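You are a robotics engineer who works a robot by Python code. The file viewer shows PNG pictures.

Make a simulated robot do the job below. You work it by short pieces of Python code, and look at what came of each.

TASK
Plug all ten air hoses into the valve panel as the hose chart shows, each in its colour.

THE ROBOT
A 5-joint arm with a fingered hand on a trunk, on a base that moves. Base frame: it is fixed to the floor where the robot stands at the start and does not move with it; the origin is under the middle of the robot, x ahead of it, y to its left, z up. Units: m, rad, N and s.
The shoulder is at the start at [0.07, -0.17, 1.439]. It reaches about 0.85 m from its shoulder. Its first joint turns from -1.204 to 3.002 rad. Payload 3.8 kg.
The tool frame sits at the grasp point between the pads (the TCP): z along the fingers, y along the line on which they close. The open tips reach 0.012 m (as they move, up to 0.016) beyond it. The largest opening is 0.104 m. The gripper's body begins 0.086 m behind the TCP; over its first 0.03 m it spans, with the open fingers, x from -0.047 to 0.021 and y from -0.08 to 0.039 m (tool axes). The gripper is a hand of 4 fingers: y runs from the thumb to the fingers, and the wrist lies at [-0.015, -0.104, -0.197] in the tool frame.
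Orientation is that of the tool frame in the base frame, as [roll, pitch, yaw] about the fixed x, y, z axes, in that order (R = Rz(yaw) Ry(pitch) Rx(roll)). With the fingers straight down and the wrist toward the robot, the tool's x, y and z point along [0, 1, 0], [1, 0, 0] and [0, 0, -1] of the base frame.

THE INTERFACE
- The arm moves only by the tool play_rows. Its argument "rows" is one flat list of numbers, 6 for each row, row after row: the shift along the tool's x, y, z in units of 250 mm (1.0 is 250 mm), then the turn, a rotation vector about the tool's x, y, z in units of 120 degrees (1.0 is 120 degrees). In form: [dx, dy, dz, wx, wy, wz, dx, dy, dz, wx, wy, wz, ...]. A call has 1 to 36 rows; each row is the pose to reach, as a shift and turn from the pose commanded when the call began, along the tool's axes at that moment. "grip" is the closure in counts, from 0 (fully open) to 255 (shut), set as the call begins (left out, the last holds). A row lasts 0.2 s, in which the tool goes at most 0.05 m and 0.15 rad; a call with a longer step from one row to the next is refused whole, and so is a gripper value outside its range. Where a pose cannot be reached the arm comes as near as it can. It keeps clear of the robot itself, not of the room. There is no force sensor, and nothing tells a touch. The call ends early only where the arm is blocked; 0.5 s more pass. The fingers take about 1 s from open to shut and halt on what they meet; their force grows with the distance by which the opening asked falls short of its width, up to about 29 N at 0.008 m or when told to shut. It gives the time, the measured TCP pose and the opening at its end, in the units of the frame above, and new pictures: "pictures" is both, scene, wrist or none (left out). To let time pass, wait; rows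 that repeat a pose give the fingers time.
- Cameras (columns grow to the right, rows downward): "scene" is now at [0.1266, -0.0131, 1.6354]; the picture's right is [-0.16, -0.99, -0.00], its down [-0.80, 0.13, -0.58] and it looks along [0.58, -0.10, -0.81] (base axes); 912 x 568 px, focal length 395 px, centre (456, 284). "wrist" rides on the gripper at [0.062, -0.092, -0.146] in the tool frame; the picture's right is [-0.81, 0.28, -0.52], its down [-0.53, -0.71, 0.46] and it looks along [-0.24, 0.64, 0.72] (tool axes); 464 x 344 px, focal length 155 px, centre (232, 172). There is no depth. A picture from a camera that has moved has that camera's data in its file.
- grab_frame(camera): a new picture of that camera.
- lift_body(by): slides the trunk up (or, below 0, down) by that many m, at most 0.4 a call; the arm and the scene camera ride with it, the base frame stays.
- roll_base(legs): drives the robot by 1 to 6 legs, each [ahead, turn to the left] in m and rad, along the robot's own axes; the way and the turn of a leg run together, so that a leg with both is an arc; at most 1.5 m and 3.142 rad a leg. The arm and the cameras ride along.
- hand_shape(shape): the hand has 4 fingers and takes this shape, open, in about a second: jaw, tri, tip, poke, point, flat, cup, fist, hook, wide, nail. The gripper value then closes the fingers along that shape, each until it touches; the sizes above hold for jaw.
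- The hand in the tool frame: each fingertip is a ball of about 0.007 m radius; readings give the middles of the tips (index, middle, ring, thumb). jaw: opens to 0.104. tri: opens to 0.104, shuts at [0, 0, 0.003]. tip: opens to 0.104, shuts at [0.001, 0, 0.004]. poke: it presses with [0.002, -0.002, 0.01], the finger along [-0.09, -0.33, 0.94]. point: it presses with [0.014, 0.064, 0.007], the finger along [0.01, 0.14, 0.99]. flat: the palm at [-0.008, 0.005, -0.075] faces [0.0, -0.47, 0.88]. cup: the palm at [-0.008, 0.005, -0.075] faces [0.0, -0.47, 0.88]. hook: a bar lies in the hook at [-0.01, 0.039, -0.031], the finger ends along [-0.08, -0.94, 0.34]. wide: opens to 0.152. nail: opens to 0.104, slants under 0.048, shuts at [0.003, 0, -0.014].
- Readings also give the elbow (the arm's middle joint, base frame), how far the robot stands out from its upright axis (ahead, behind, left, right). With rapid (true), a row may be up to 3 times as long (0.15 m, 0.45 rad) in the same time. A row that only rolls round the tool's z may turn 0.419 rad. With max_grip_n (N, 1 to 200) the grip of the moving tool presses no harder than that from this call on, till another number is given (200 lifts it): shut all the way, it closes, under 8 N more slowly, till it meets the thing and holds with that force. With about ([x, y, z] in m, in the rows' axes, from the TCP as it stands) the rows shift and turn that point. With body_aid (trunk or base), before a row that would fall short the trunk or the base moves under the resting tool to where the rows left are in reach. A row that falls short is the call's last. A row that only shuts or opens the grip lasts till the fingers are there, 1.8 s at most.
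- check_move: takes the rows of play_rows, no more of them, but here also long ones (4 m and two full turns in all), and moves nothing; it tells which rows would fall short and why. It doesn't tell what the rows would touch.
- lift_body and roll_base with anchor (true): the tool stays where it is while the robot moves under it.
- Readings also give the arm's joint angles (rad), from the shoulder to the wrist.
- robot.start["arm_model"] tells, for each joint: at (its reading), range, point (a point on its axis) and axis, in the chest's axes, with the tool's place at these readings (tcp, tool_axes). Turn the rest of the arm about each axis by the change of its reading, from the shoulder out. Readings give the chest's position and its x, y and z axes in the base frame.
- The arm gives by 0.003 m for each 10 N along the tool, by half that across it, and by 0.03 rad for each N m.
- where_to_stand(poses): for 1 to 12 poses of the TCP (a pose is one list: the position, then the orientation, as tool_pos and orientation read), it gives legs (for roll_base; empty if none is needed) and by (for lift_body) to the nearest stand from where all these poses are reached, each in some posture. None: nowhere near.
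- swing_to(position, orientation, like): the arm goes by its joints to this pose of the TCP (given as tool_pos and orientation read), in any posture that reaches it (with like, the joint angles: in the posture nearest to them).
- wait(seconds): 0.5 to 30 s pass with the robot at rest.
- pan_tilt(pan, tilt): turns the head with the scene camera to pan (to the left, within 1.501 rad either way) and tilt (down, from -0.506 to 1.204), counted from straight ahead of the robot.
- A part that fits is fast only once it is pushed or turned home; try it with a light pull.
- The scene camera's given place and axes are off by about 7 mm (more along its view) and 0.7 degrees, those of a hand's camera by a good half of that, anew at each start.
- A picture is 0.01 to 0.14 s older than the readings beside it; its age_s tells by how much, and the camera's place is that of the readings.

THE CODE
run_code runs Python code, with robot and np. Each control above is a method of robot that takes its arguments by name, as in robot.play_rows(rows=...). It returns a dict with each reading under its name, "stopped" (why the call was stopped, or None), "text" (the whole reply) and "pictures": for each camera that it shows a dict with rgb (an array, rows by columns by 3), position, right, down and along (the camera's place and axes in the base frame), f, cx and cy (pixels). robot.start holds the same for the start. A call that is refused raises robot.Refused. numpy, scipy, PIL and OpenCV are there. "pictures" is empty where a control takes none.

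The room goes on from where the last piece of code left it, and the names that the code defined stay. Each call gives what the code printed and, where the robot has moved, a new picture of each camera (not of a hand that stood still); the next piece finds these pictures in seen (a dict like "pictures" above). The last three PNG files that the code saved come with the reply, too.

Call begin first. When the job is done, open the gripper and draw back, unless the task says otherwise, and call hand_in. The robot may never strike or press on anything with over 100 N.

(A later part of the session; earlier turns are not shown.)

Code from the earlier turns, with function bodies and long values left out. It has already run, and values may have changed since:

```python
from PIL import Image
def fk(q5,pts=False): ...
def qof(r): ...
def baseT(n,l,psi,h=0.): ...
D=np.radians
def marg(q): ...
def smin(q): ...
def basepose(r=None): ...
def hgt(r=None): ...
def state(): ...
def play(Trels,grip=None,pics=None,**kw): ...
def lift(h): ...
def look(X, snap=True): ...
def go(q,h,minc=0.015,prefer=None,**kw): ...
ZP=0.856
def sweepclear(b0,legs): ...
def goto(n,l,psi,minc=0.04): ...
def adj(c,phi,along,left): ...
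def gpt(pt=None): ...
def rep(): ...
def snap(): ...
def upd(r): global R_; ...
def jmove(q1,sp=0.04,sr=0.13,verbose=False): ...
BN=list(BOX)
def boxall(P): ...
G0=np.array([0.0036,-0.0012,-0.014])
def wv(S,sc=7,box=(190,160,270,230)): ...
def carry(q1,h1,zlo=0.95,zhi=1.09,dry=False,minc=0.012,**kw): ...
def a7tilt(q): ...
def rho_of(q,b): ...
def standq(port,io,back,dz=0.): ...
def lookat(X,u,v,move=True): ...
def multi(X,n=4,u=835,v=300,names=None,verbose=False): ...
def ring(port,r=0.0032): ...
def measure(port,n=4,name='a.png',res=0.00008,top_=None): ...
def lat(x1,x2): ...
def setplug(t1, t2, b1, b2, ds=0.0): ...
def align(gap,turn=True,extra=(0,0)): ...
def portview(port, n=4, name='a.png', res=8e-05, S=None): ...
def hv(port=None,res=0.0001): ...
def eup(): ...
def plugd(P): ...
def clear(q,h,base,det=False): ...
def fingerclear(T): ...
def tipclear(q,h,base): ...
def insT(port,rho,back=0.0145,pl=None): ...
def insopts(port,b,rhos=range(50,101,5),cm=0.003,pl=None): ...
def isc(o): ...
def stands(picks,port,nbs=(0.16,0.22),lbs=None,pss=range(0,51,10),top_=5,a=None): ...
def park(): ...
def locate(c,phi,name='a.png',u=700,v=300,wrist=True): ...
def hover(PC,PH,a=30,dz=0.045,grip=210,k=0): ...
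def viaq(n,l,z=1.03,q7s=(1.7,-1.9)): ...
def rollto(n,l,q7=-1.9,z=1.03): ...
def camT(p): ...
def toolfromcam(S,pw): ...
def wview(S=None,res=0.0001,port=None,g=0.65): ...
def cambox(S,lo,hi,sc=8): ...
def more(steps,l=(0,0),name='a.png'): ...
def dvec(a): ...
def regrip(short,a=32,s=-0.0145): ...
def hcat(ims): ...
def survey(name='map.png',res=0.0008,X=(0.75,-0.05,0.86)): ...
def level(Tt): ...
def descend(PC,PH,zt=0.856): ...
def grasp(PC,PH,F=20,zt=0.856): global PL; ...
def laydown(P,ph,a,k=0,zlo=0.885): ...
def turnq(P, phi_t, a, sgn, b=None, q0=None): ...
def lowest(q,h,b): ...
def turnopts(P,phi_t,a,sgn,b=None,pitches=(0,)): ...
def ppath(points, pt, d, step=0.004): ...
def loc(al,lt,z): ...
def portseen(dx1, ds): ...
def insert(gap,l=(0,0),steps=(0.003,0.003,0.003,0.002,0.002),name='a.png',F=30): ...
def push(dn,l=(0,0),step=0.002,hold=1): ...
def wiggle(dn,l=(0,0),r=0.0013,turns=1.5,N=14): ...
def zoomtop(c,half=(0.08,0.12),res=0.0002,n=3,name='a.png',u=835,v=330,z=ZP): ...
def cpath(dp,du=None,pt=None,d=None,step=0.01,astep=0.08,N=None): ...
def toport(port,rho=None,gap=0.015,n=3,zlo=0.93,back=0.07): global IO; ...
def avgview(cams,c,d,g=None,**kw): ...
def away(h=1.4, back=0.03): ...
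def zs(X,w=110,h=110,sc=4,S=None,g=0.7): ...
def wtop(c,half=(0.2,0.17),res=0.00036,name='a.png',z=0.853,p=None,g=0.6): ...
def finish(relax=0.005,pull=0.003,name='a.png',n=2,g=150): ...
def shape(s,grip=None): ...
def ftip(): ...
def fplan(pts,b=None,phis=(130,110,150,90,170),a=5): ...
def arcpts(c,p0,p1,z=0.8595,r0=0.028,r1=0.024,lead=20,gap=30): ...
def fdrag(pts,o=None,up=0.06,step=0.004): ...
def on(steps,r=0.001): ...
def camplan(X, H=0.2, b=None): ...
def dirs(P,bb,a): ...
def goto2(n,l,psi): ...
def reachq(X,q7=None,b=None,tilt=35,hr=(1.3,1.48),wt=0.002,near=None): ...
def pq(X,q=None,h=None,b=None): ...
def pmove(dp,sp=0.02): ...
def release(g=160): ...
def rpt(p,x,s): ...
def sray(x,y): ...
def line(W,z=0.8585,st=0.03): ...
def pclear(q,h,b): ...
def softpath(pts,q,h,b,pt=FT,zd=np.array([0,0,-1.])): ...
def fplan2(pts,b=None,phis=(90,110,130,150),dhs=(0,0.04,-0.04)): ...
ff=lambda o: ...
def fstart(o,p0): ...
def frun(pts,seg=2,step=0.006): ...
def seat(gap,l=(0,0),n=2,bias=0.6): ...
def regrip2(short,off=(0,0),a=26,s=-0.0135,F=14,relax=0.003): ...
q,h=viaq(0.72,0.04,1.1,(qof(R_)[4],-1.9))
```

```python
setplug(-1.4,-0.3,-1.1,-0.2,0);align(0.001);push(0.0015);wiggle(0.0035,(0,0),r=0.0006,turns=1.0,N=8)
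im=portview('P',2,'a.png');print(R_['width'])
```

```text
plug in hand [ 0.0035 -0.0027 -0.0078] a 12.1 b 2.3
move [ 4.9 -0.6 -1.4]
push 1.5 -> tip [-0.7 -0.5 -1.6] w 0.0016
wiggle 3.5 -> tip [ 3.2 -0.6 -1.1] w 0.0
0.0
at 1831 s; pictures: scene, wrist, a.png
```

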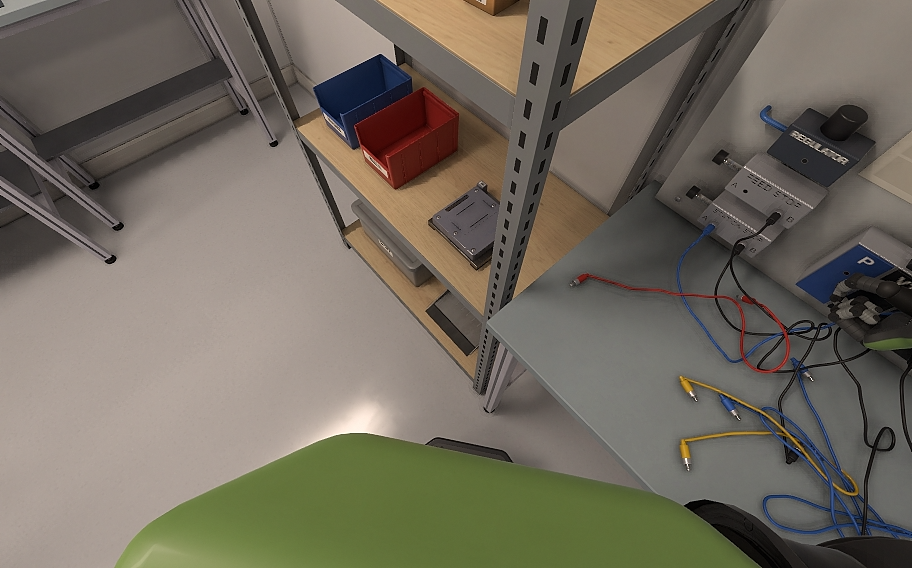

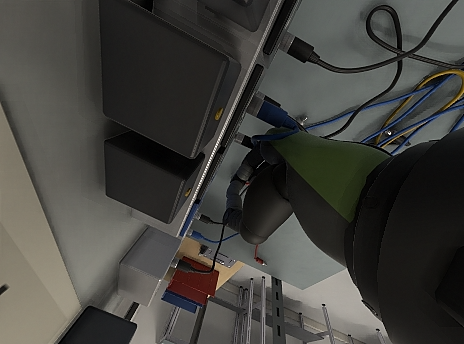

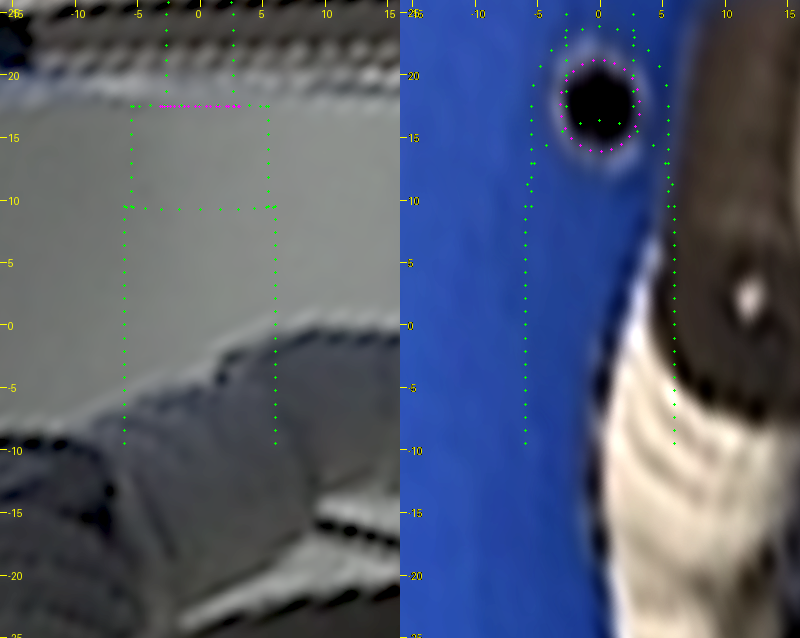

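```python
pmove([-0.03,0,0.02]);lift(1.45);print(clear(qof(R_),hgt(),basepose(),True));play([np.eye(4)],grip=210)
zoomtop((0.76,0.14),half=(0.17,0.21),res=0.00035,n=3,u=640,v=300)
```

```text
Traceback (most recent call last):
  File "code254", line 1, in <module>
    pmove([-0.03,0,0.02]);lift(1.45);print(clear(qof(R_),hgt(),basepose(),True));play([np.eye(4)],grip=210)
    ~~~~~^^^^^^^^^^^^^^^^
  File "code187", line 8, in pmove
    q0=qof(R_);q=pq(gpt()+np.array(dp));b=basepose();assert min(min(clear(q0+(q-q0)*t,hgt(),b),tipclear(q0+(q-q0)*t,hgt(),b)) for t in np.linspace(0.1,1,10))>0.01
                                                            ^^^^^^^^^^^^^^^^^^^^^^^^^^^^^^^^^^^^^^^^^^^^^^^^^^^^^^^^^^^^^^^^^^^^^^^^^^^^^^^^^^^^^^^^^^^^^^^^^^^^^^
AssertionError
at 1831 s; pictures: none, as the robot has not moved
```

```python
state();b=basepose();q0=qof(R_);print(clear(q0,hgt(),b,True),tipclear(q0,hgt(),b))
for dp in ([-0.03,0,0.02],[-0.03,0.02,0.02],[-0.04,0.01,0.0],[-0.03,0,0.04]):
    q=pq(gpt()+np.array(dp));print(dp,[(clear(q0+(q-q0)*t,hgt(),b,True),round(tipclear(q0+(q-q0)*t,hgt(),b),3)) for t in (0.1,0.3,0.6,1)])
```

```text
t=1831 base n 0.214 l 0.101 psi 37.8 h 1.308 q [-0.908  1.854  1.447  0.485 -1.922] tcp [0.8891 0.0248 0.9816] w 0.0 out [0.491, 0.272, 0.309, 0.616]
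(-0.0031, 'plug', 6) -0.00412410311651634
[-0.03, 0, 0.02] [((-0.0011, 'plug', 6), -0.001), ((0.003, 'plug', 6), 0.003), ((0.0095, 'plug', 6), 0.012), ((0.0191, 'plug', 6), 0.026)]
[-0.03, 0.02, 0.02] [((-0.0003, 'plug', 6), -0.001), ((0.0054, 'plug', 6), 0.005), ((0.0141, 'plug', 6), 0.014), ((0.0261, 'plug', 6), 0.027)]
[-0.04, 0.01, 0.0] [((0.0003, 'plug', 6), -0.001), ((0.0073, 'plug', 6), 0.003), ((0.0179, 'plug', 6), 0.015), ((0.0271, 'sol', 0), 0.028)]
[-0.03, 0, 0.04] [((-0.0014, 'plug', 6), -0.001), ((0.0025, 'plug', 6), 0.005), ((0.0098, 'plug', 6), 0.014), ((0.0219, 'plug', 6), 0.028)]
at 1831 s; pictures: none, as the robot has not moved
```

```python
def pmove(dp,sp=0.02):
    q0=qof(R_);q=pq(gpt()+np.array(dp));b=basepose();f=lambda t:min(clear(q0+(q-q0)*t,hgt(),b),tipclear(q0+(q-q0)*t,hgt(),b))
    assert min(f(t) for t in np.linspace(0.1,1,10))>min(0.01,f(0)-0.001)
    return jmove(q,sp=sp,sr=0.1)
pmove([-0.04,0.02,0.025]);lift(1.45);print(clear(qof(R_),hgt(),basepose(),True));play([np.eye(4)],grip=210)
zoomtop((0.76,0.14),half=(0.17,0.21),res=0.00035,n=3,u=640,v=300)
wtop((0.76,0.1),half=(0.17,0.21),res=0.0004,name='b.png')
```

```text
(0.0428, 'plate', 1)
at 1841 s; pictures: scene, wrist, a.png, b.png
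```

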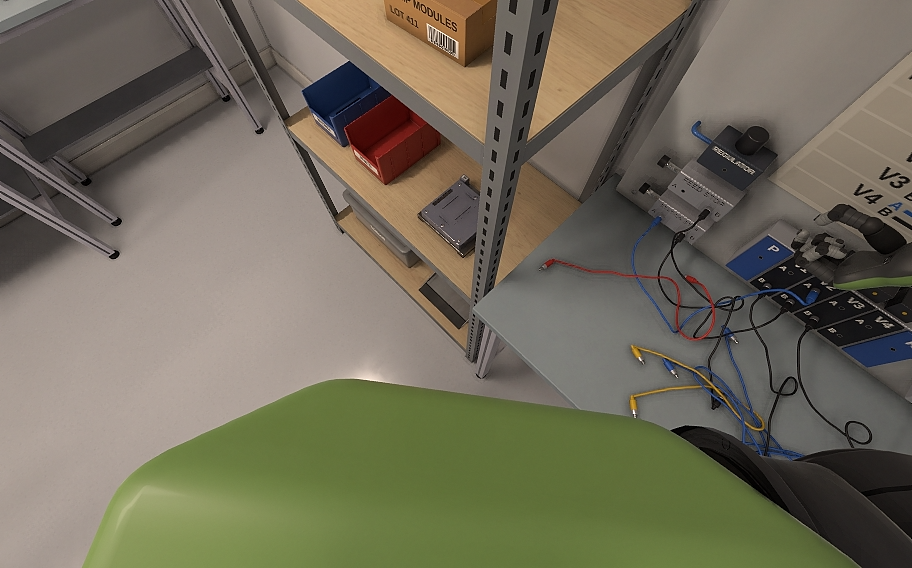

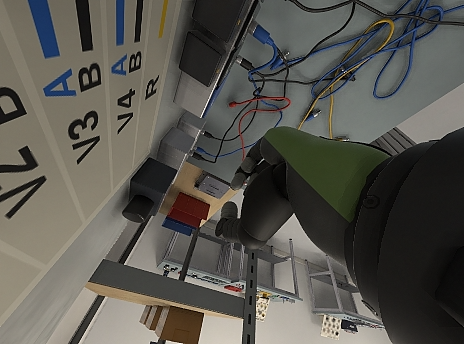

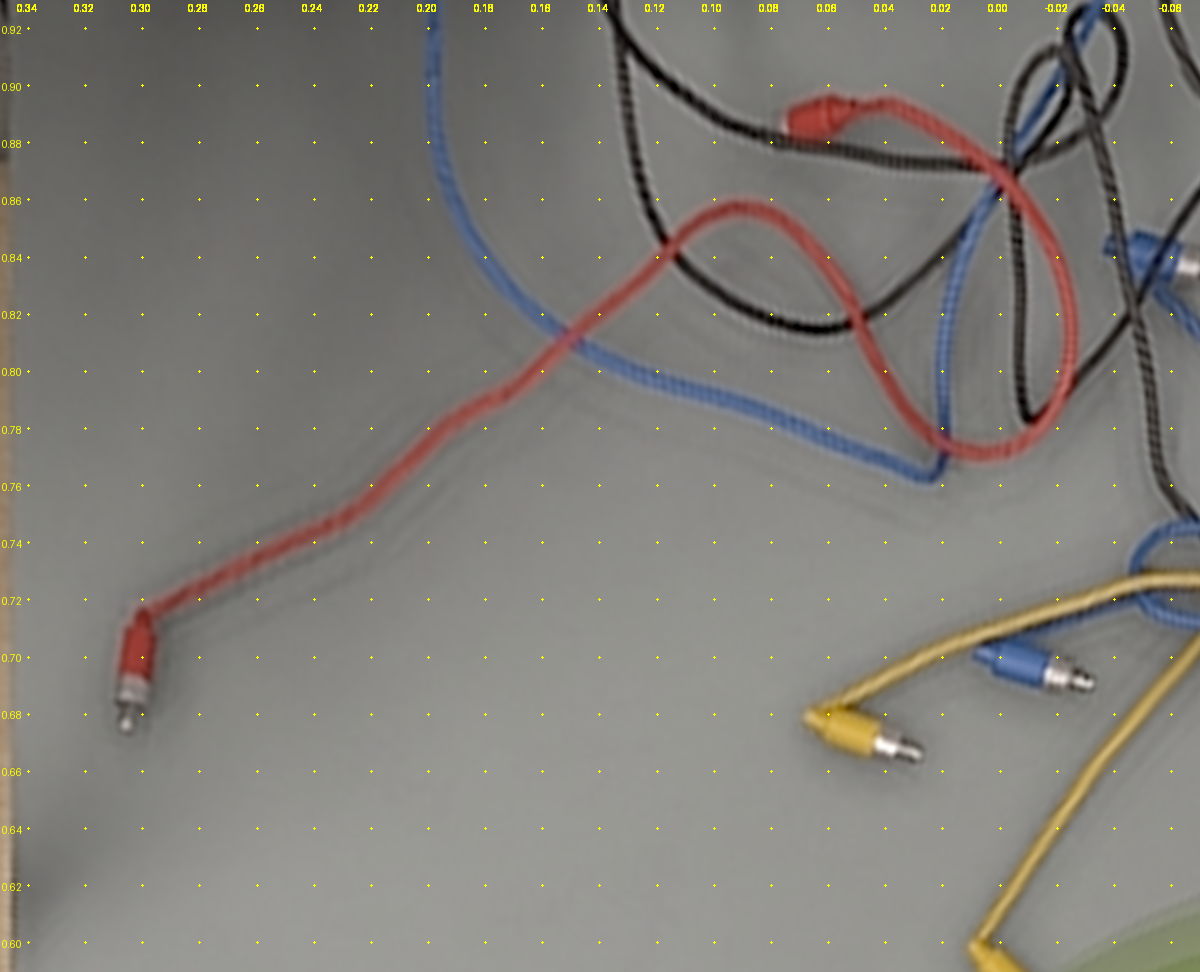

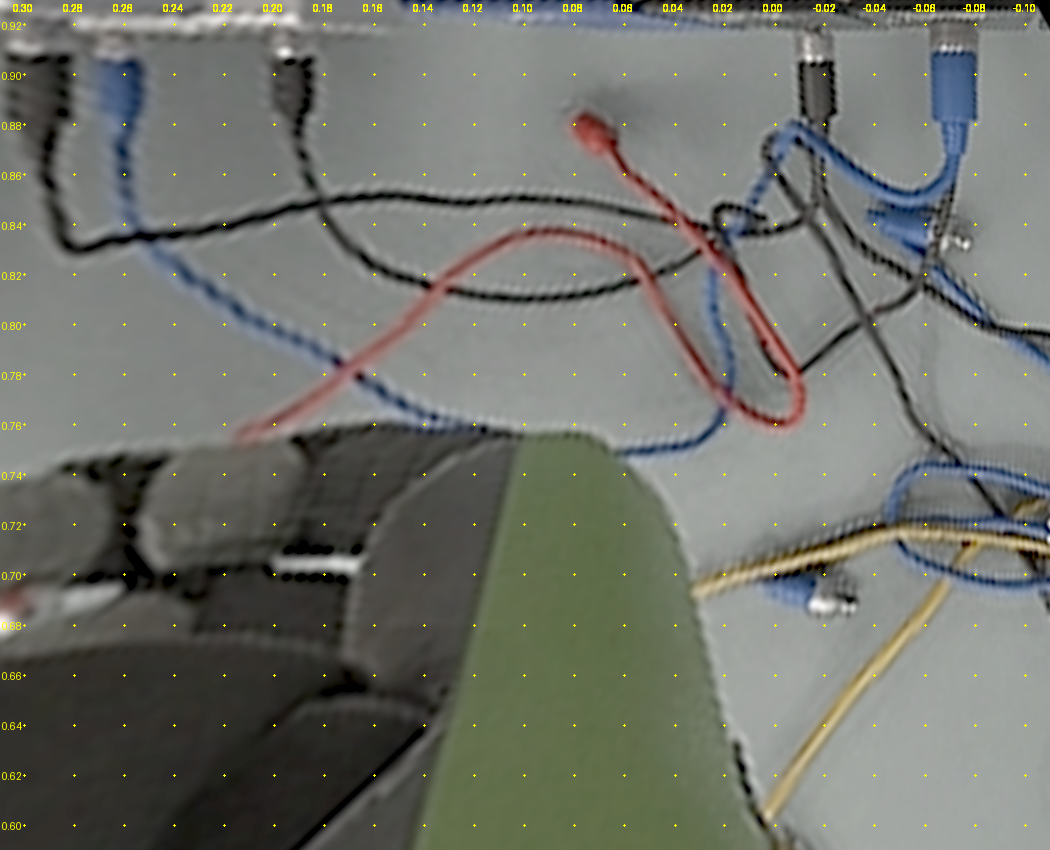

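```python
rollto(0.72,0.0,q7=1.0,z=1.1)
s,q,h=camplan([0.68,-0.15,0.856],H=0.27);print(s,q,h)
print(go(q,h));state()
wtop((0.72,-0.15),half=(0.22,0.33),res=0.0005,name='a.png')
```

```text
via [-1.05  1.7   2.2  -0.6   0.  ] h 1.47 [0.7053 0.007  1.0616] tilt 30
0.46520109566673107 [-1.0748  1.6584  2.0136 -0.6297 -0.464 ] 1.4379743427535951
True
t=1855 base n 0.213 l 0.101 psi 37.7 h 1.437 q [-1.07   1.649  2.009 -0.621 -0.476] tcp [ 0.7833 -0.0816  1.0054] w 0.0177 out [0.354, 0.272, 0.309, 0.574]
at 1855 s; pictures: scene, wrist, a.png
```

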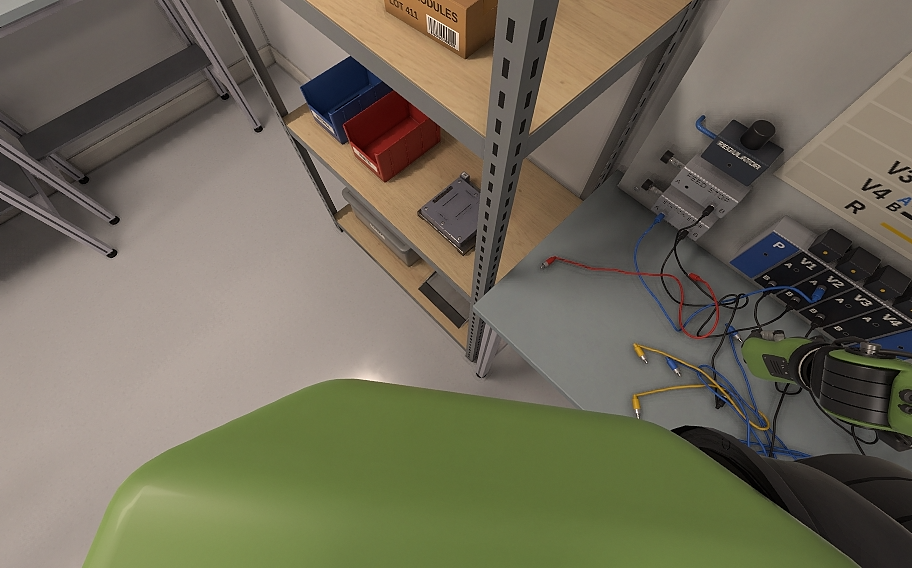

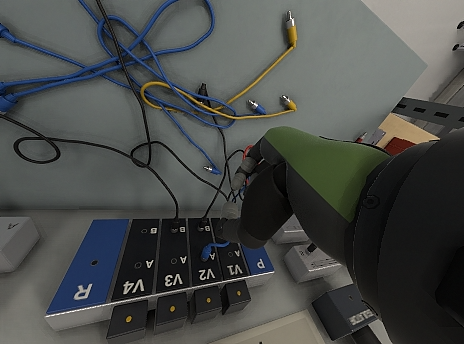

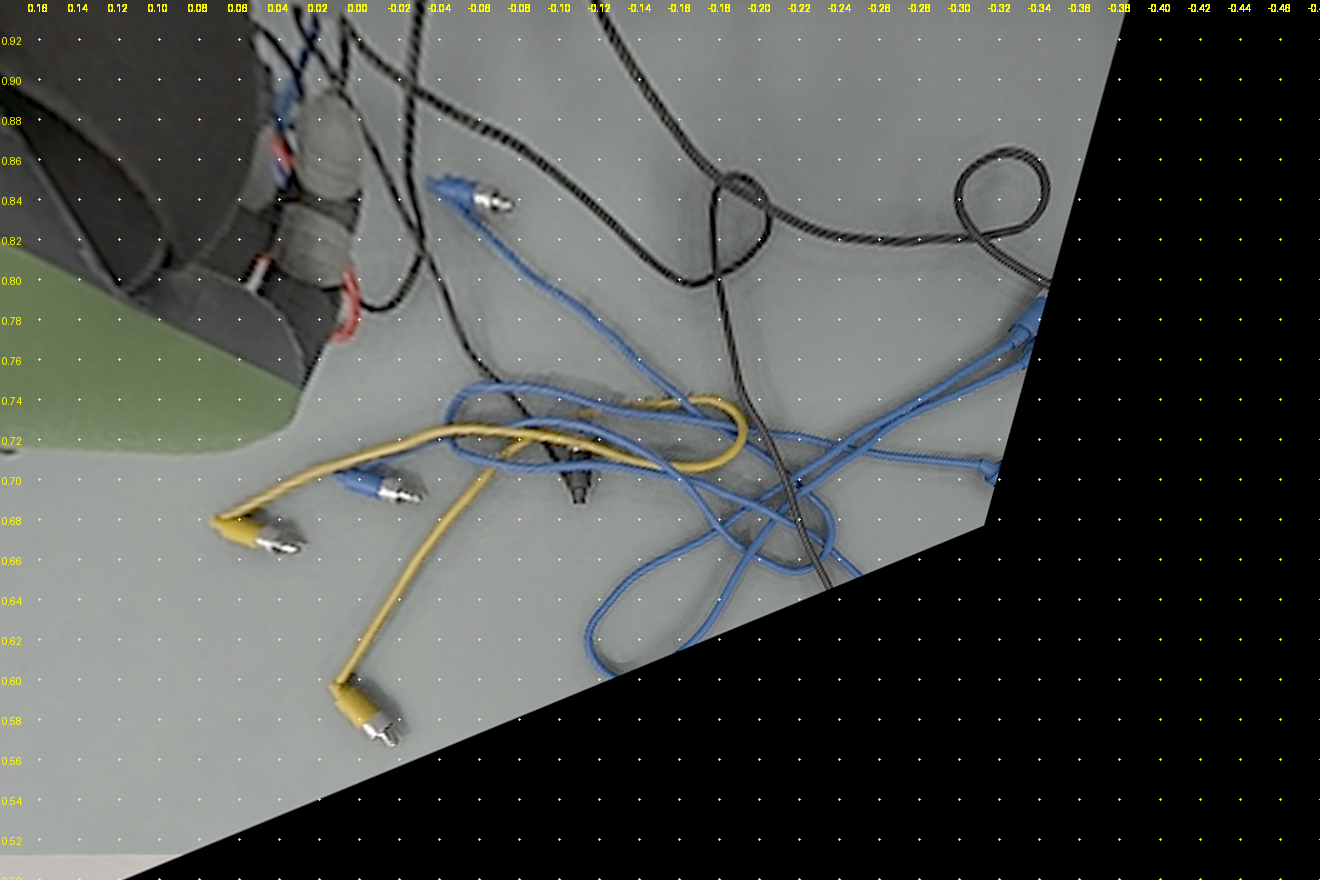

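```python
print(dirs((0.70,0.303),basepose(),30),dirs((0.70,0.303),basepose(),10))
res=stands([((0.70,0.303,ZP),175,30)],None,nbs=(0.18,0.22),lbs=np.arange(0.1,0.4,0.05),pss=(30,40,50,60))
print(BN)
```

```text
[] []
8.69 n 0.21 l 0.10 psi 60 | q=[-0.78  1.93  1.77  0.52  1.95] h=1.147 c=0.042 m=0.376 s=0.105 || 
8.46 n 0.22 l 0.10 psi 60 | q=[-0.78  1.93  1.8   0.49  1.95] h=1.148 c=0.042 m=0.376 s=0.105 || 
8.46 n 0.22 l 0.15 psi 60 | q=[-0.89  1.8   1.75  0.51  1.78] h=1.203 c=0.042 m=0.264 s=0.114 || 
8.46 n 0.22 l 0.20 psi 50 | q=[-0.83  1.96  1.81  0.58  1.81] h=1.159 c=0.042 m=0.323 s=0.108 || 
8.46 n 0.22 l 0.25 psi 40 | q=[-0.7   2.12  1.85  0.7   1.88] h=1.091 c=0.042 m=0.445 s=0.084 || 
['table', 'plate', 'shelf', 'wall', 'bench', 'valve', 'sol', 'lcyl', 'lrod', 'reg', 'knob', 'rcyl', 'rrod', 'sil', 'siltop']
at 1855 s; pictures: none, as the robot has not moved
```

```python
print(park());lift(1.48);b=basepose();print(sweepclear(b,[[0,D(22)]]));goto2(b[0],b[1],60)
locate((0.702,0.302),175,u=500,v=300)
```

```text
True
0.06379331444834063
t=1864 base n 0.213 l 0.100 psi 60.1 h 1.480 q [-0.7    1.292  2.093 -0.288  1.391] tcp [0.6906 0.2911 1.0951] w 0.0177 out [0.449, 0.272, 0.309, 0.571]
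at 1865 s; pictures: scene, wrist, a.png
```

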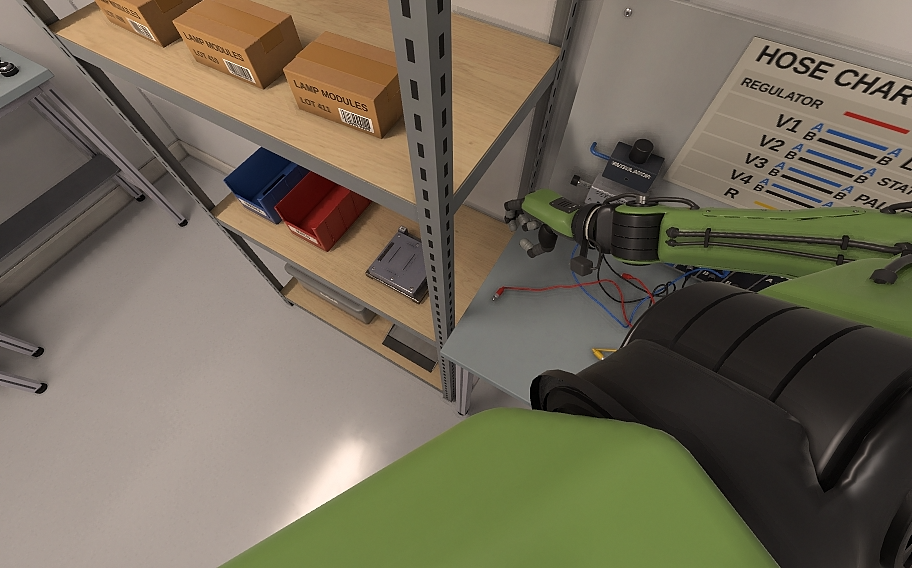

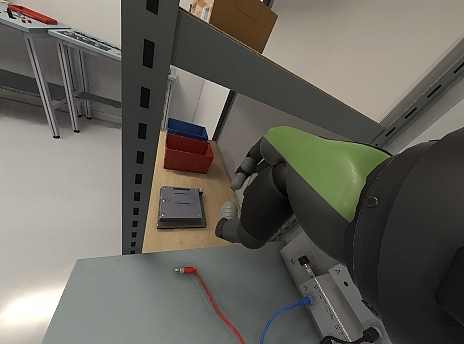

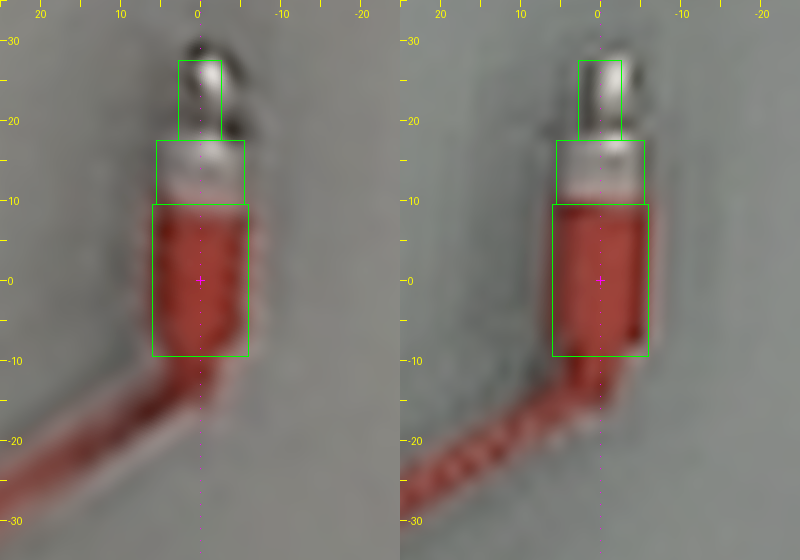

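```python
PC=adj((0.702,0.302),175,0.3,-0.3);PH=172
hover(PC,PH,30);rep();print(clear(qof(R_),hgt(),basepose(),True))
locate(PC,PH,u=500,v=300,name='b.png')
print(grasp(PC,PH,20,0.8555))
```

```text
q=[-0.78  1.9   1.79  0.47  1.96] h=1.155 c=0.044 m=0.374 s=0.106
G [0.7027 0.3023 0.9026] phi 172.1 pitch 0.0 ytilt 0.0 h 1.200 w 0.0177 tips [ 0.0032  0.0158 -0.0132  0.0021 -0.0167 -0.0146] tipz [0.9017 0.9024]
(0.0531, 'plug', 8)
G [0.7028 0.3028 0.858 ] phi 172.3 pitch -0.2 ytilt -0.0 h 1.153 w 0.0183 tips [ 0.0032  0.0156 -0.0137  0.0033 -0.0168 -0.0159] tipz [0.8576 0.8595]
G [0.7028 0.3029 0.8583] phi 172.3 pitch -0.2 ytilt -0.0 h 1.153 w 0.0101 tips [ 0.0031  0.0104 -0.0137  0.0025 -0.0137 -0.0153] tipz [0.8578 0.8589]
G [0.7026 0.3025 0.8868] phi 172.1 pitch -0.0 ytilt -0.1 h 1.185 w 0.0069 tips [ 0.0036  0.0093 -0.0139  0.0027 -0.012  -0.0153] tipz [0.8867 0.8875]
True
at 1879 s; pictures: scene, wrist, b.png, a.png
```

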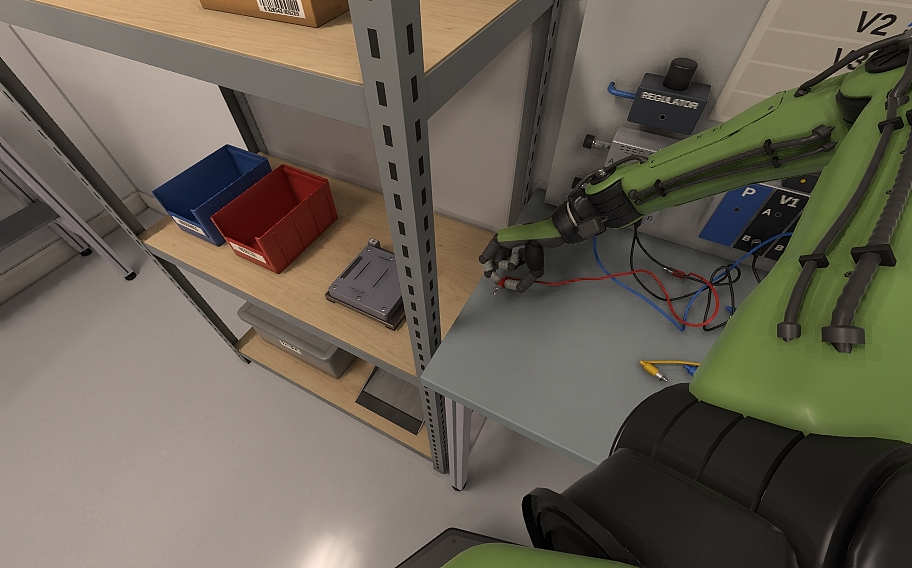

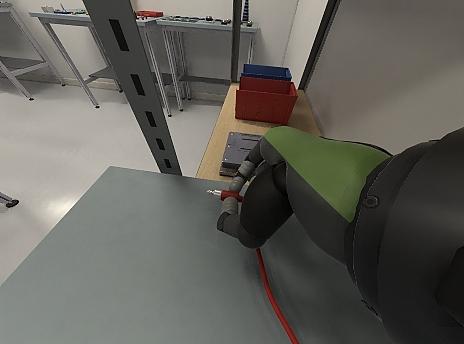

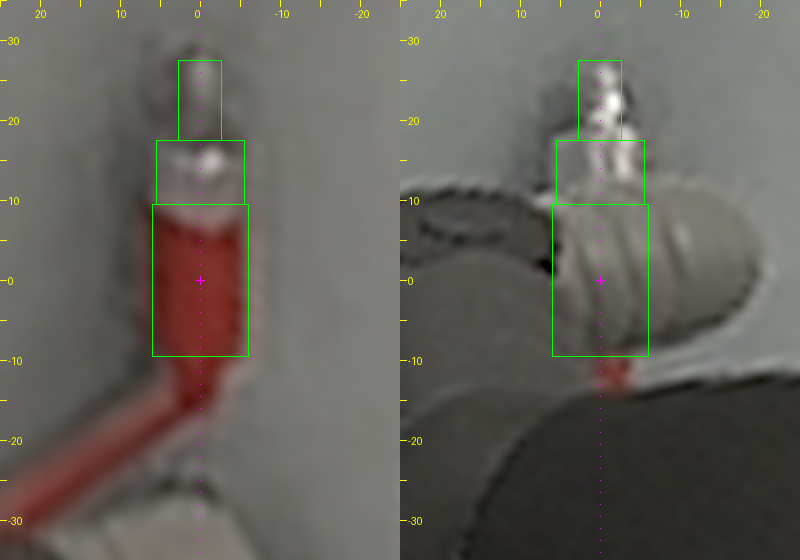

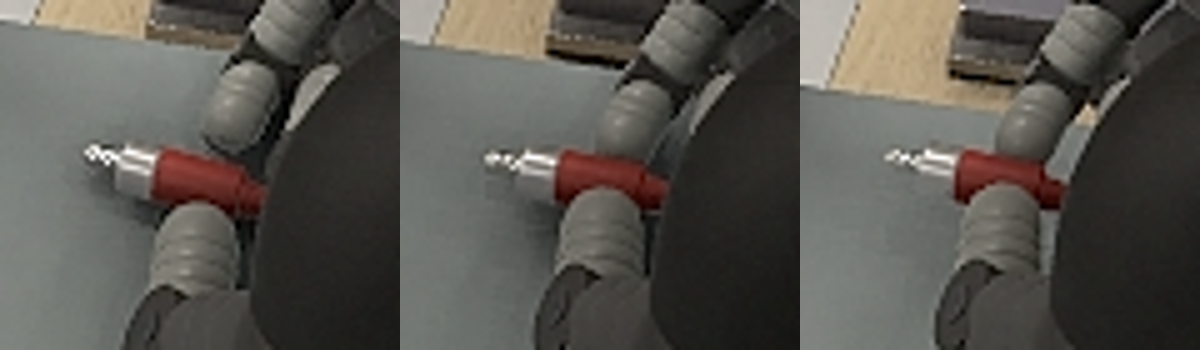

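```python
lift(1.48);b=basepose();goto2(b[0],b[1],42);print(gpt(),R_['width'])
for X in [(0.70,0.13,1.36),(0.66,0.16,1.52)]:
    q,h=reachq(X,hr=(1.47,1.48),near=qof(R_),tilt=45)
    print(go(q,hgt(),sp=0.025,sr=0.08));print(R_['width'],gpt())
look((0.68,0.12,1.0));Image.fromarray(zs((0.7,0.12,1.0),w=150,h=150,sc=3)).save('a.png')
```

```text
t=1884 base n 0.215 l 0.102 psi 42.4 h 1.479 q [-0.777  1.897  1.785  0.464  1.963] tcp [0.7395 0.1479 1.1687] w 0.0068 out [0.482, 0.272, 0.309, 0.559]
[0.7424 0.1451 1.1826] 0.0068
reach [-0.46  1.93  1.66  1.27  1.96] h 1.48 [0.698 0.136 1.36 ] tilt 45
True
0.0065 [0.6946 0.137  1.361 ]
reach [0.11 1.86 1.83 1.22 1.97] h 1.48 [0.661 0.16  1.52 ] tilt 39
True
0.0065 [0.6651 0.1598 1.5187]
at 1892 s; pictures: scene, wrist, a.png
```

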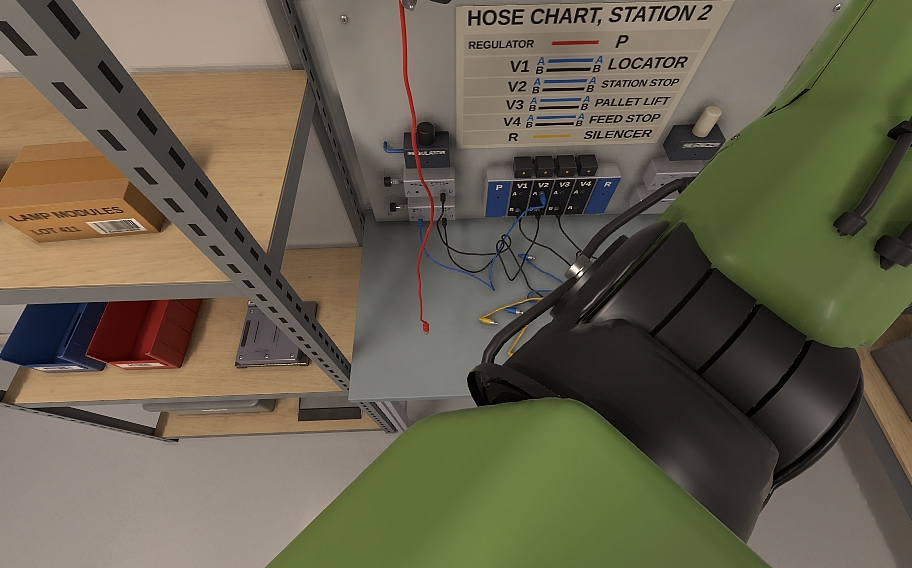

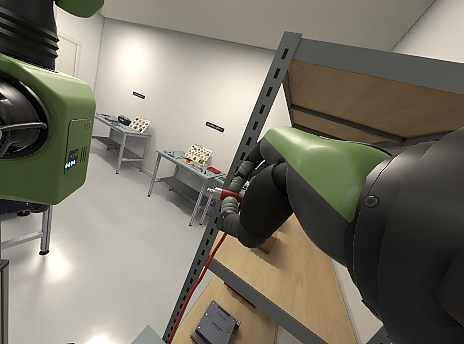

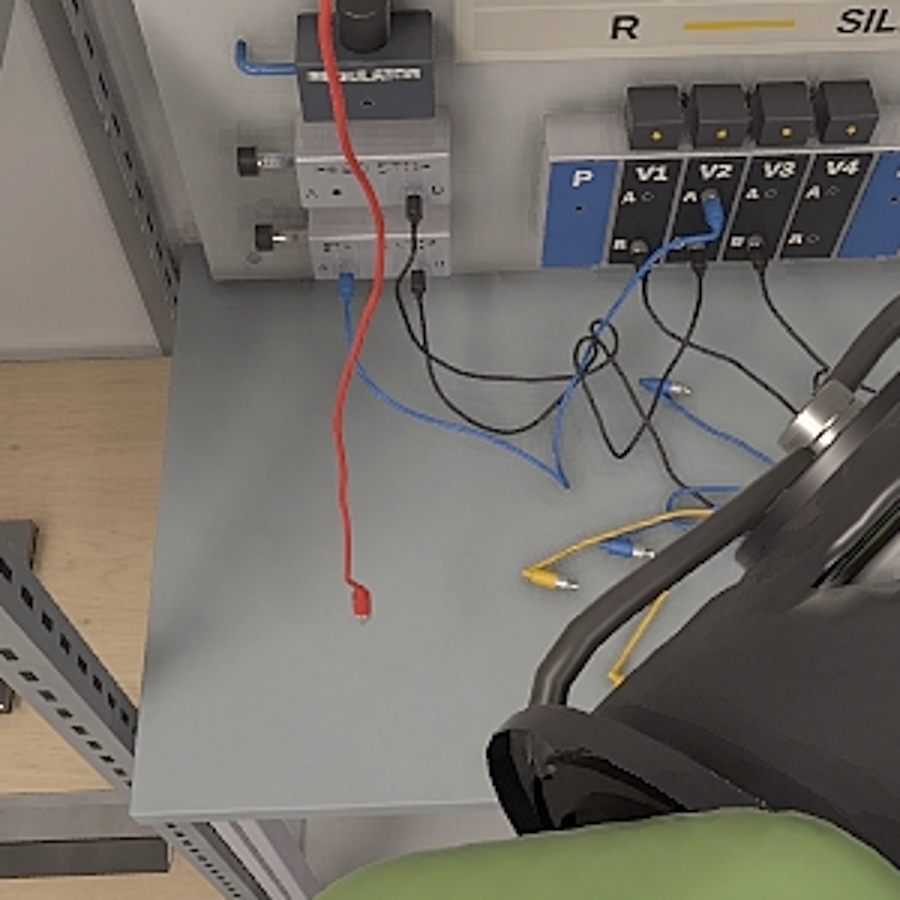

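```python
def highvia(X,q7a,q7b=-1.9,b=None,hr=(1.3,1.48),near=None):
    b=b or basepose();rng=np.random.default_rng(2);best=None
    for i in range(3000):
        if i<1500 or best is None: q=np.array([rng.uniform(-1.08,0.6),rng.uniform(0.5,2.45),rng.uniform(0.6,2.45),rng.uniform(-1.8,1.8),q7b]);h=rng.uniform(*hr)
        else: q=best[1]+np.r_[rng.normal(0,0.05,4),0];h=np.clip(best[2]+rng.normal(0,0.015),*hr)
        if marg(q)<0.08: continue
        G=(baseT(*b,h)@fk(q)@np.r_[G0,1])[:3];t=a7tilt(q)
        s=np.linalg.norm(G-np.array(X))+0.002*max(0,t-25)+(0.01*np.abs(q-near)[:4].max() if near is not None else 0)
        if best is None or s<best[0]:
            QQ=[np.r_[q[:4],x] for x in np.linspace(q7a,q7b,7)]
            if min(map(smin,QQ))>0.03 and min(min(clear(x,h,b),tipclear(x,h,b)) for x in QQ)>0.03: best=(s,q,h,G,t,np.array([(baseT(*b,h)@fk(x)@np.r_[G0,1])[:3] for x in QQ]))
    print('via',np.round(best[1],2),'h %.2f'%best[2],np.round(best[3],3),'a7 tilt %.0f'%best[4]);print(np.round(best[5],2).tolist());return best[1],best[2]
qv,hv_=highvia((0.62,0.2,1.48),qof(R_)[4],near=qof(R_))
for X in [(0.68,0.17,1.33),(0.75,0.12,1.2)]: highvia(X,-1.9,near=qv)
```

```text
via [ 0.15  2.47  1.82  1.36 -1.9 ] h 1.34 [0.617 0.198 1.479] a7 tilt 39
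[[0.62, 0.15, 1.44], [0.64, 0.15, 1.44], [0.66, 0.17, 1.44], [0.66, 0.18, 1.45], [0.65, 0.2, 1.46], [0.64, 0.2, 1.47], [0.62, 0.2, 1.48]]
via [-0.4   2.43  1.52  1.78 -1.9 ] h 1.30 [0.682 0.174 1.332] a7 tilt 51
[[0.68, 0.17, 1.33], [0.68, 0.17, 1.33], [0.68, 0.17, 1.33], [0.68, 0.17, 1.33], [0.68, 0.17, 1.33], [0.68, 0.17, 1.33], [0.68, 0.17, 1.33]]
via [-0.96  2.01  1.52  1.09 -1.9 ] h 1.48 [0.749 0.12  1.198] a7 tilt 51
[[0.75, 0.12, 1.2], [0.75, 0.12, 1.2], [0.75, 0.12, 1.2], [0.75, 0.12, 1.2], [0.75, 0.12, 1.2], [0.75, 0.12, 1.2], [0.75, 0.12, 1.2]]
at 1892 s; pictures: none, as the robot has not moved
```

```python
def gtool(q): 
    g=fk(q)[:3,:3].T@np.array([0,0,-1.]);up=np.array([-np.sin(D(30)),0,np.cos(D(30))]);dd=np.array([np.cos(D(30)),0,np.sin(D(30))])
    return np.round([g@dd,g[1],g@up],2)   # along plug, toward fingers, outward
print('now',gtool(qof(R_)),'ins',gtool(IO['q']))
for q in ([0.15,2.47,1.82,1.36],[-0.4,2.43,1.52,1.78],[-0.96,2.01,1.52,1.09],[-1.05,1.9,2.1,-0.3],[0.13,2.17,2.4,0.35],[-0.05,2.45,1.99,0.85]):
    print(q,[gtool(np.r_[q,x]).tolist() for x in (1.9,1,0,-1,-1.9)])
```

```text
now [ 0.18 -0.58  0.8 ] ins [0.03 0.97 0.26]
[0.15, 2.47, 1.82, 1.36] [[0.42, -0.03, 0.91], [0.82, 0.11, 0.56], [0.81, 0.56, 0.17], [0.34, 0.93, 0.12], [-0.12, 0.9, 0.41]]
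[-0.4, 2.43, 1.52, 1.78] [[-0.2, 0.05, 0.98], [0.4, -0.24, 0.88], [0.92, -0.02, 0.39], [0.82, 0.57, -0.06], [0.27, 0.96, -0.08]]
[-0.96, 2.01, 1.52, 1.09] [[-0.28, 0.13, 0.95], [0.29, -0.22, 0.93], [0.87, -0.09, 0.48], [0.88, 0.47, -0.02], [0.38, 0.92, -0.11]]
[-1.05, 1.9, 2.1, -0.3] [[0.32, 0.19, 0.93], [0.67, 0.2, 0.72], [0.77, 0.5, 0.4], [0.49, 0.83, 0.27], [0.12, 0.9, 0.43]]
[0.13, 2.17, 2.4, 0.35] [[0.5, -0.42, 0.76], [0.97, -0.12, 0.23], [0.8, 0.55, -0.26], [0.07, 0.98, -0.21], [-0.52, 0.81, 0.27]]
[-0.05, 2.45, 1.99, 0.85] [[0.47, -0.08, 0.88], [0.86, 0.1, 0.5], [0.8, 0.6, 0.11], [0.27, 0.96, 0.09], [-0.19, 0.89, 0.42]]
at 1892 s; pictures: none, as the robot has not moved
```

```python
q,h=reachq((0.61,0.16,1.42),hr=(1.40,1.48),near=qof(R_),tilt=30);print(gtool(q))
print(go(q,h,sp=0.025,sr=0.08));print(R_['width'],gpt());ims=[zs((0.65,0.15,0.9),w=100,h=110,sc=3)]
for X in [(0.69,0.12,1.32),(0.75,0.07,1.18)]:
    q,h=reachq(X,hr=(hgt()-0.003,hgt()+0.003),near=qof(R_),tilt=25);print(gtool(q))
    print(go(q,hgt(),sp=0.025,sr=0.08));print(R_['width'],gpt());ims.append(zs((0.65,0.15,0.9),w=100,h=110,sc=3))
hcat(ims).save('a.png')
```

```text
reach [0.01 2.08 1.97 1.22 1.96] h 1.41 [0.612 0.161 1.419] tilt 29
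[ 0.14 -0.35  0.93]
True
0.0065 [0.6132 0.1634 1.4176]
reach [-0.33  1.74  1.64  1.38  1.96] h 1.41 [0.693 0.12  1.312] tilt 53
[-0.25 -0.48  0.84]
True
0.0065 [0.6909 0.1182 1.3075]
reach [-0.78  1.89  1.4   1.25  1.95] h 1.41 [0.751 0.07  1.181] tilt 47
[-0.29 -0.03  0.96]
True
0.0052 [0.7505 0.0672 1.176 ]
at 1908 s; pictures: scene, wrist, a.png
```

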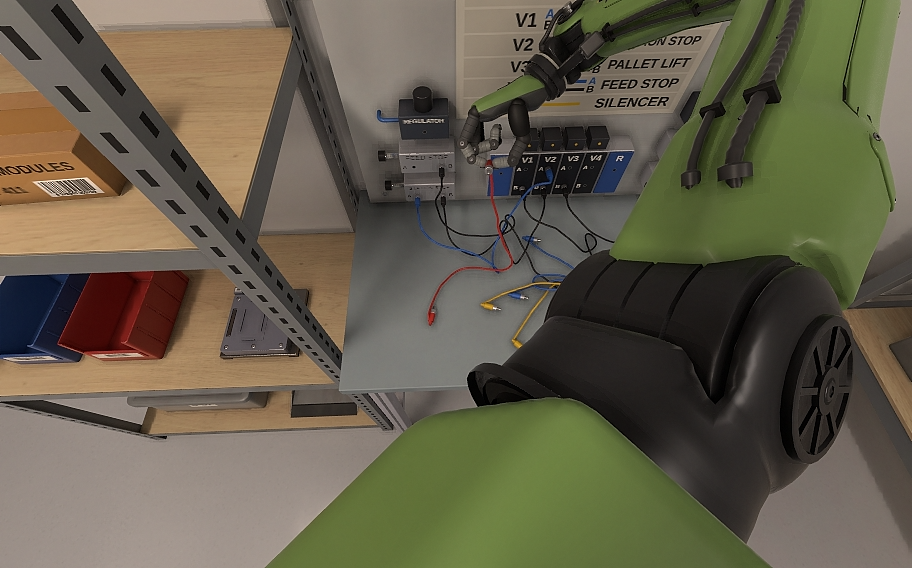

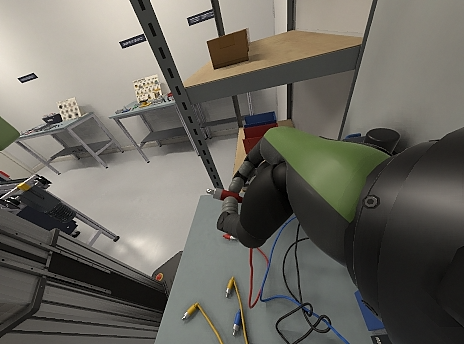

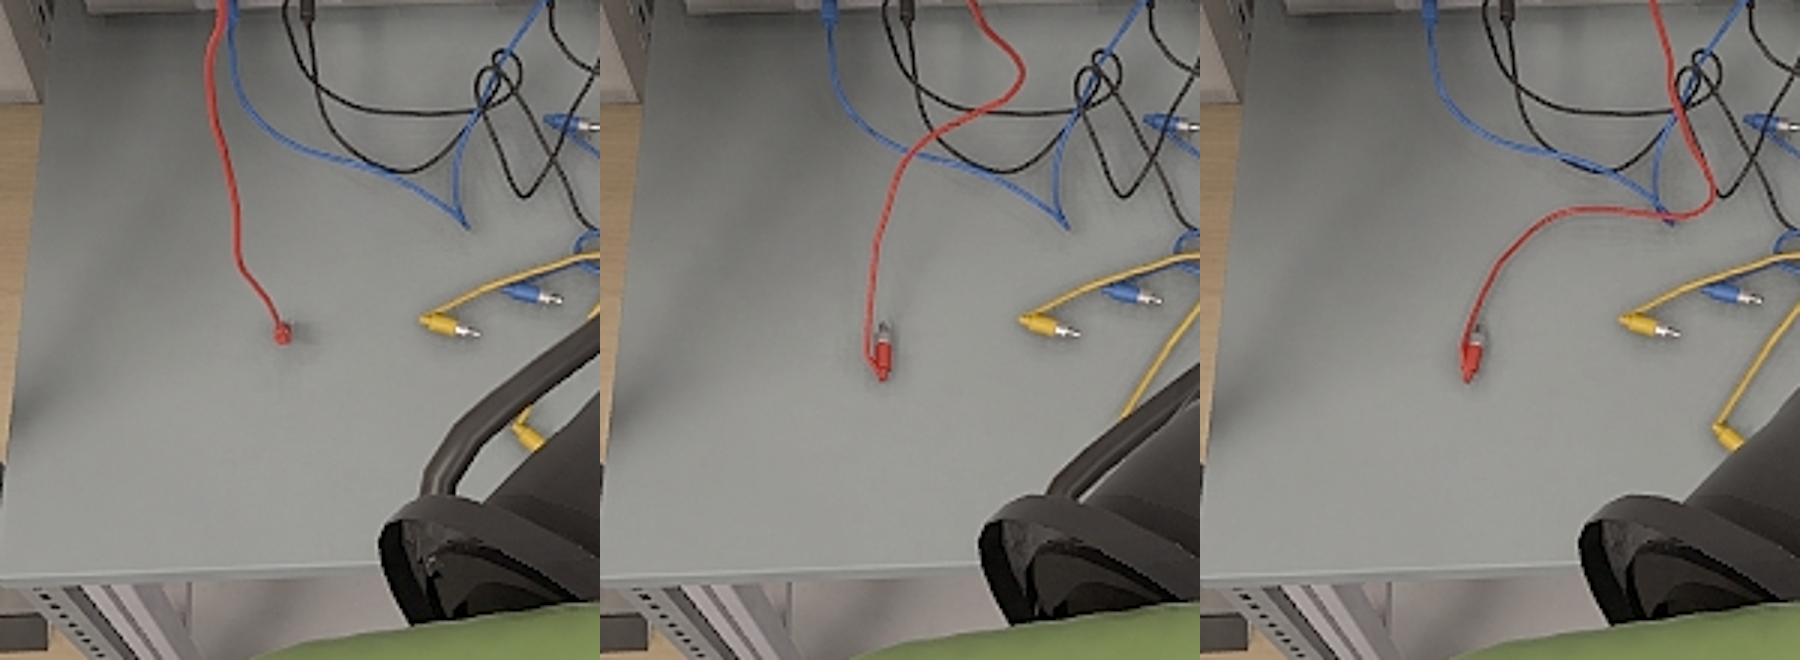

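```python
ims=[]
for X,hr in [((0.83,0.03,1.33),(1.45,1.48)),((0.84,-0.02,1.34),(1.45,1.48))]:
    q,h=reachq(X,hr=hr,near=qof(R_),tilt=45);print(gtool(q))
    print(go(q,h,sp=0.025,sr=0.08));print(R_['width'],gpt());ims.append(zs((0.68,0.15,0.9),w=100,h=110,sc=3))
hcat(ims).save('a.png')
```

```text
reach [-0.18  1.3   2.4  -1.92  1.95] h 1.48 [0.838 0.025 1.312] tilt 38
[ 0.12 -0.52  0.85]
True
0.0058 [0.8366 0.026  1.3119]
reach [-0.23  1.39  2.32 -1.93  1.95] h 1.48 [ 0.857 -0.004  1.318] tilt 40
[ 0.19 -0.6   0.78]
True
0.0058 [ 0.8592 -0.0033  1.3177]
at 1919 s; pictures: scene, wrist, a.png
```

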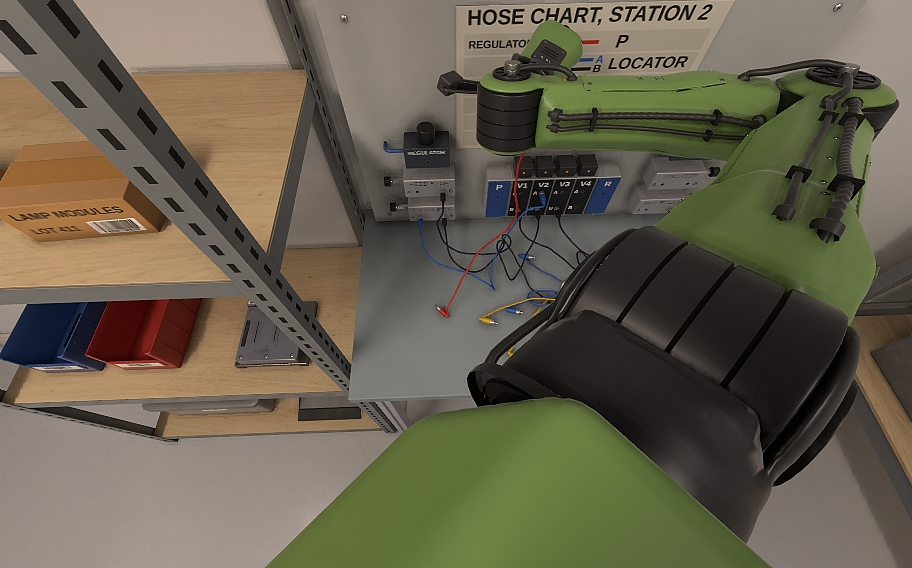

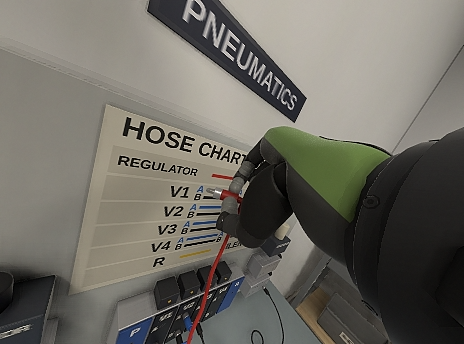

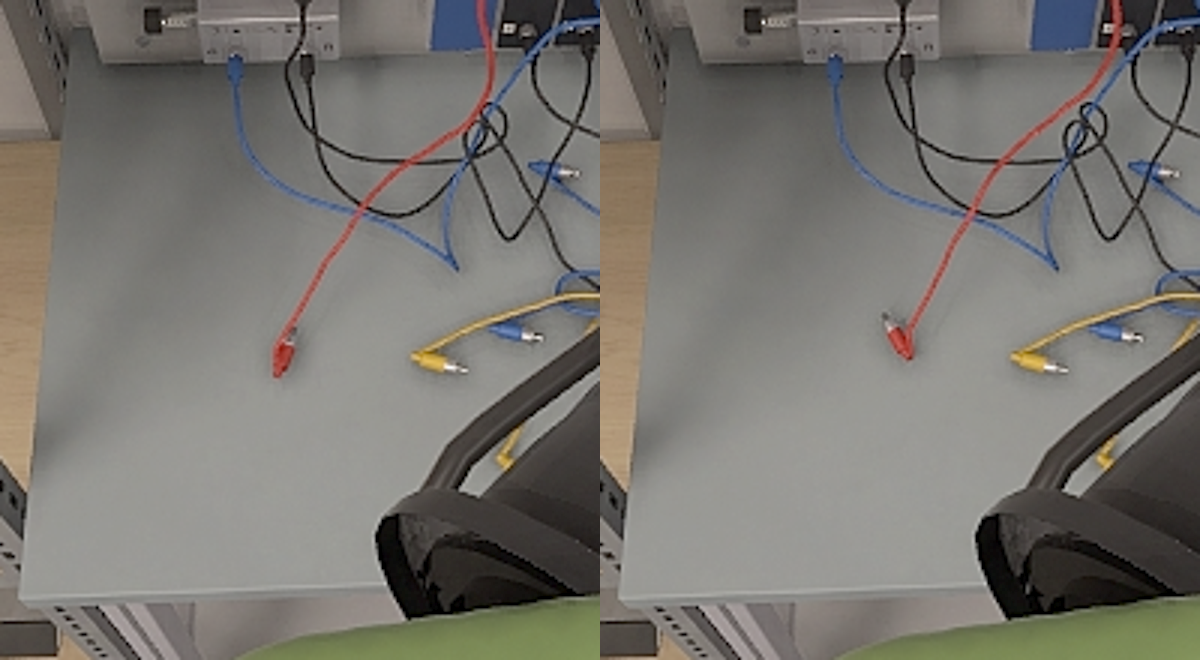

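```python
b=basepose();print(sweepclear(b,[[0,D(-9)]]));goto(b[0],b[1],33,minc=0.025);print(R_['width'],gpt())
look((0.68,0.12,1.0));Image.fromarray(zs((0.68,0.12,0.9),w=120,h=120,sc=3)).save('a.png')
```

```text
0.08473705576970259
t=1922 base n 0.215 l 0.099 psi 32.6 h 1.480 q [-0.213  1.377  2.314 -1.925  1.934] tcp [ 0.8377 -0.1201  1.3082] w 0.0062 out [0.417, 0.272, 0.309, 0.578]
0.0062 [ 0.8312 -0.113   1.3191]
at 1923 s; pictures: scene, wrist, a.png
```

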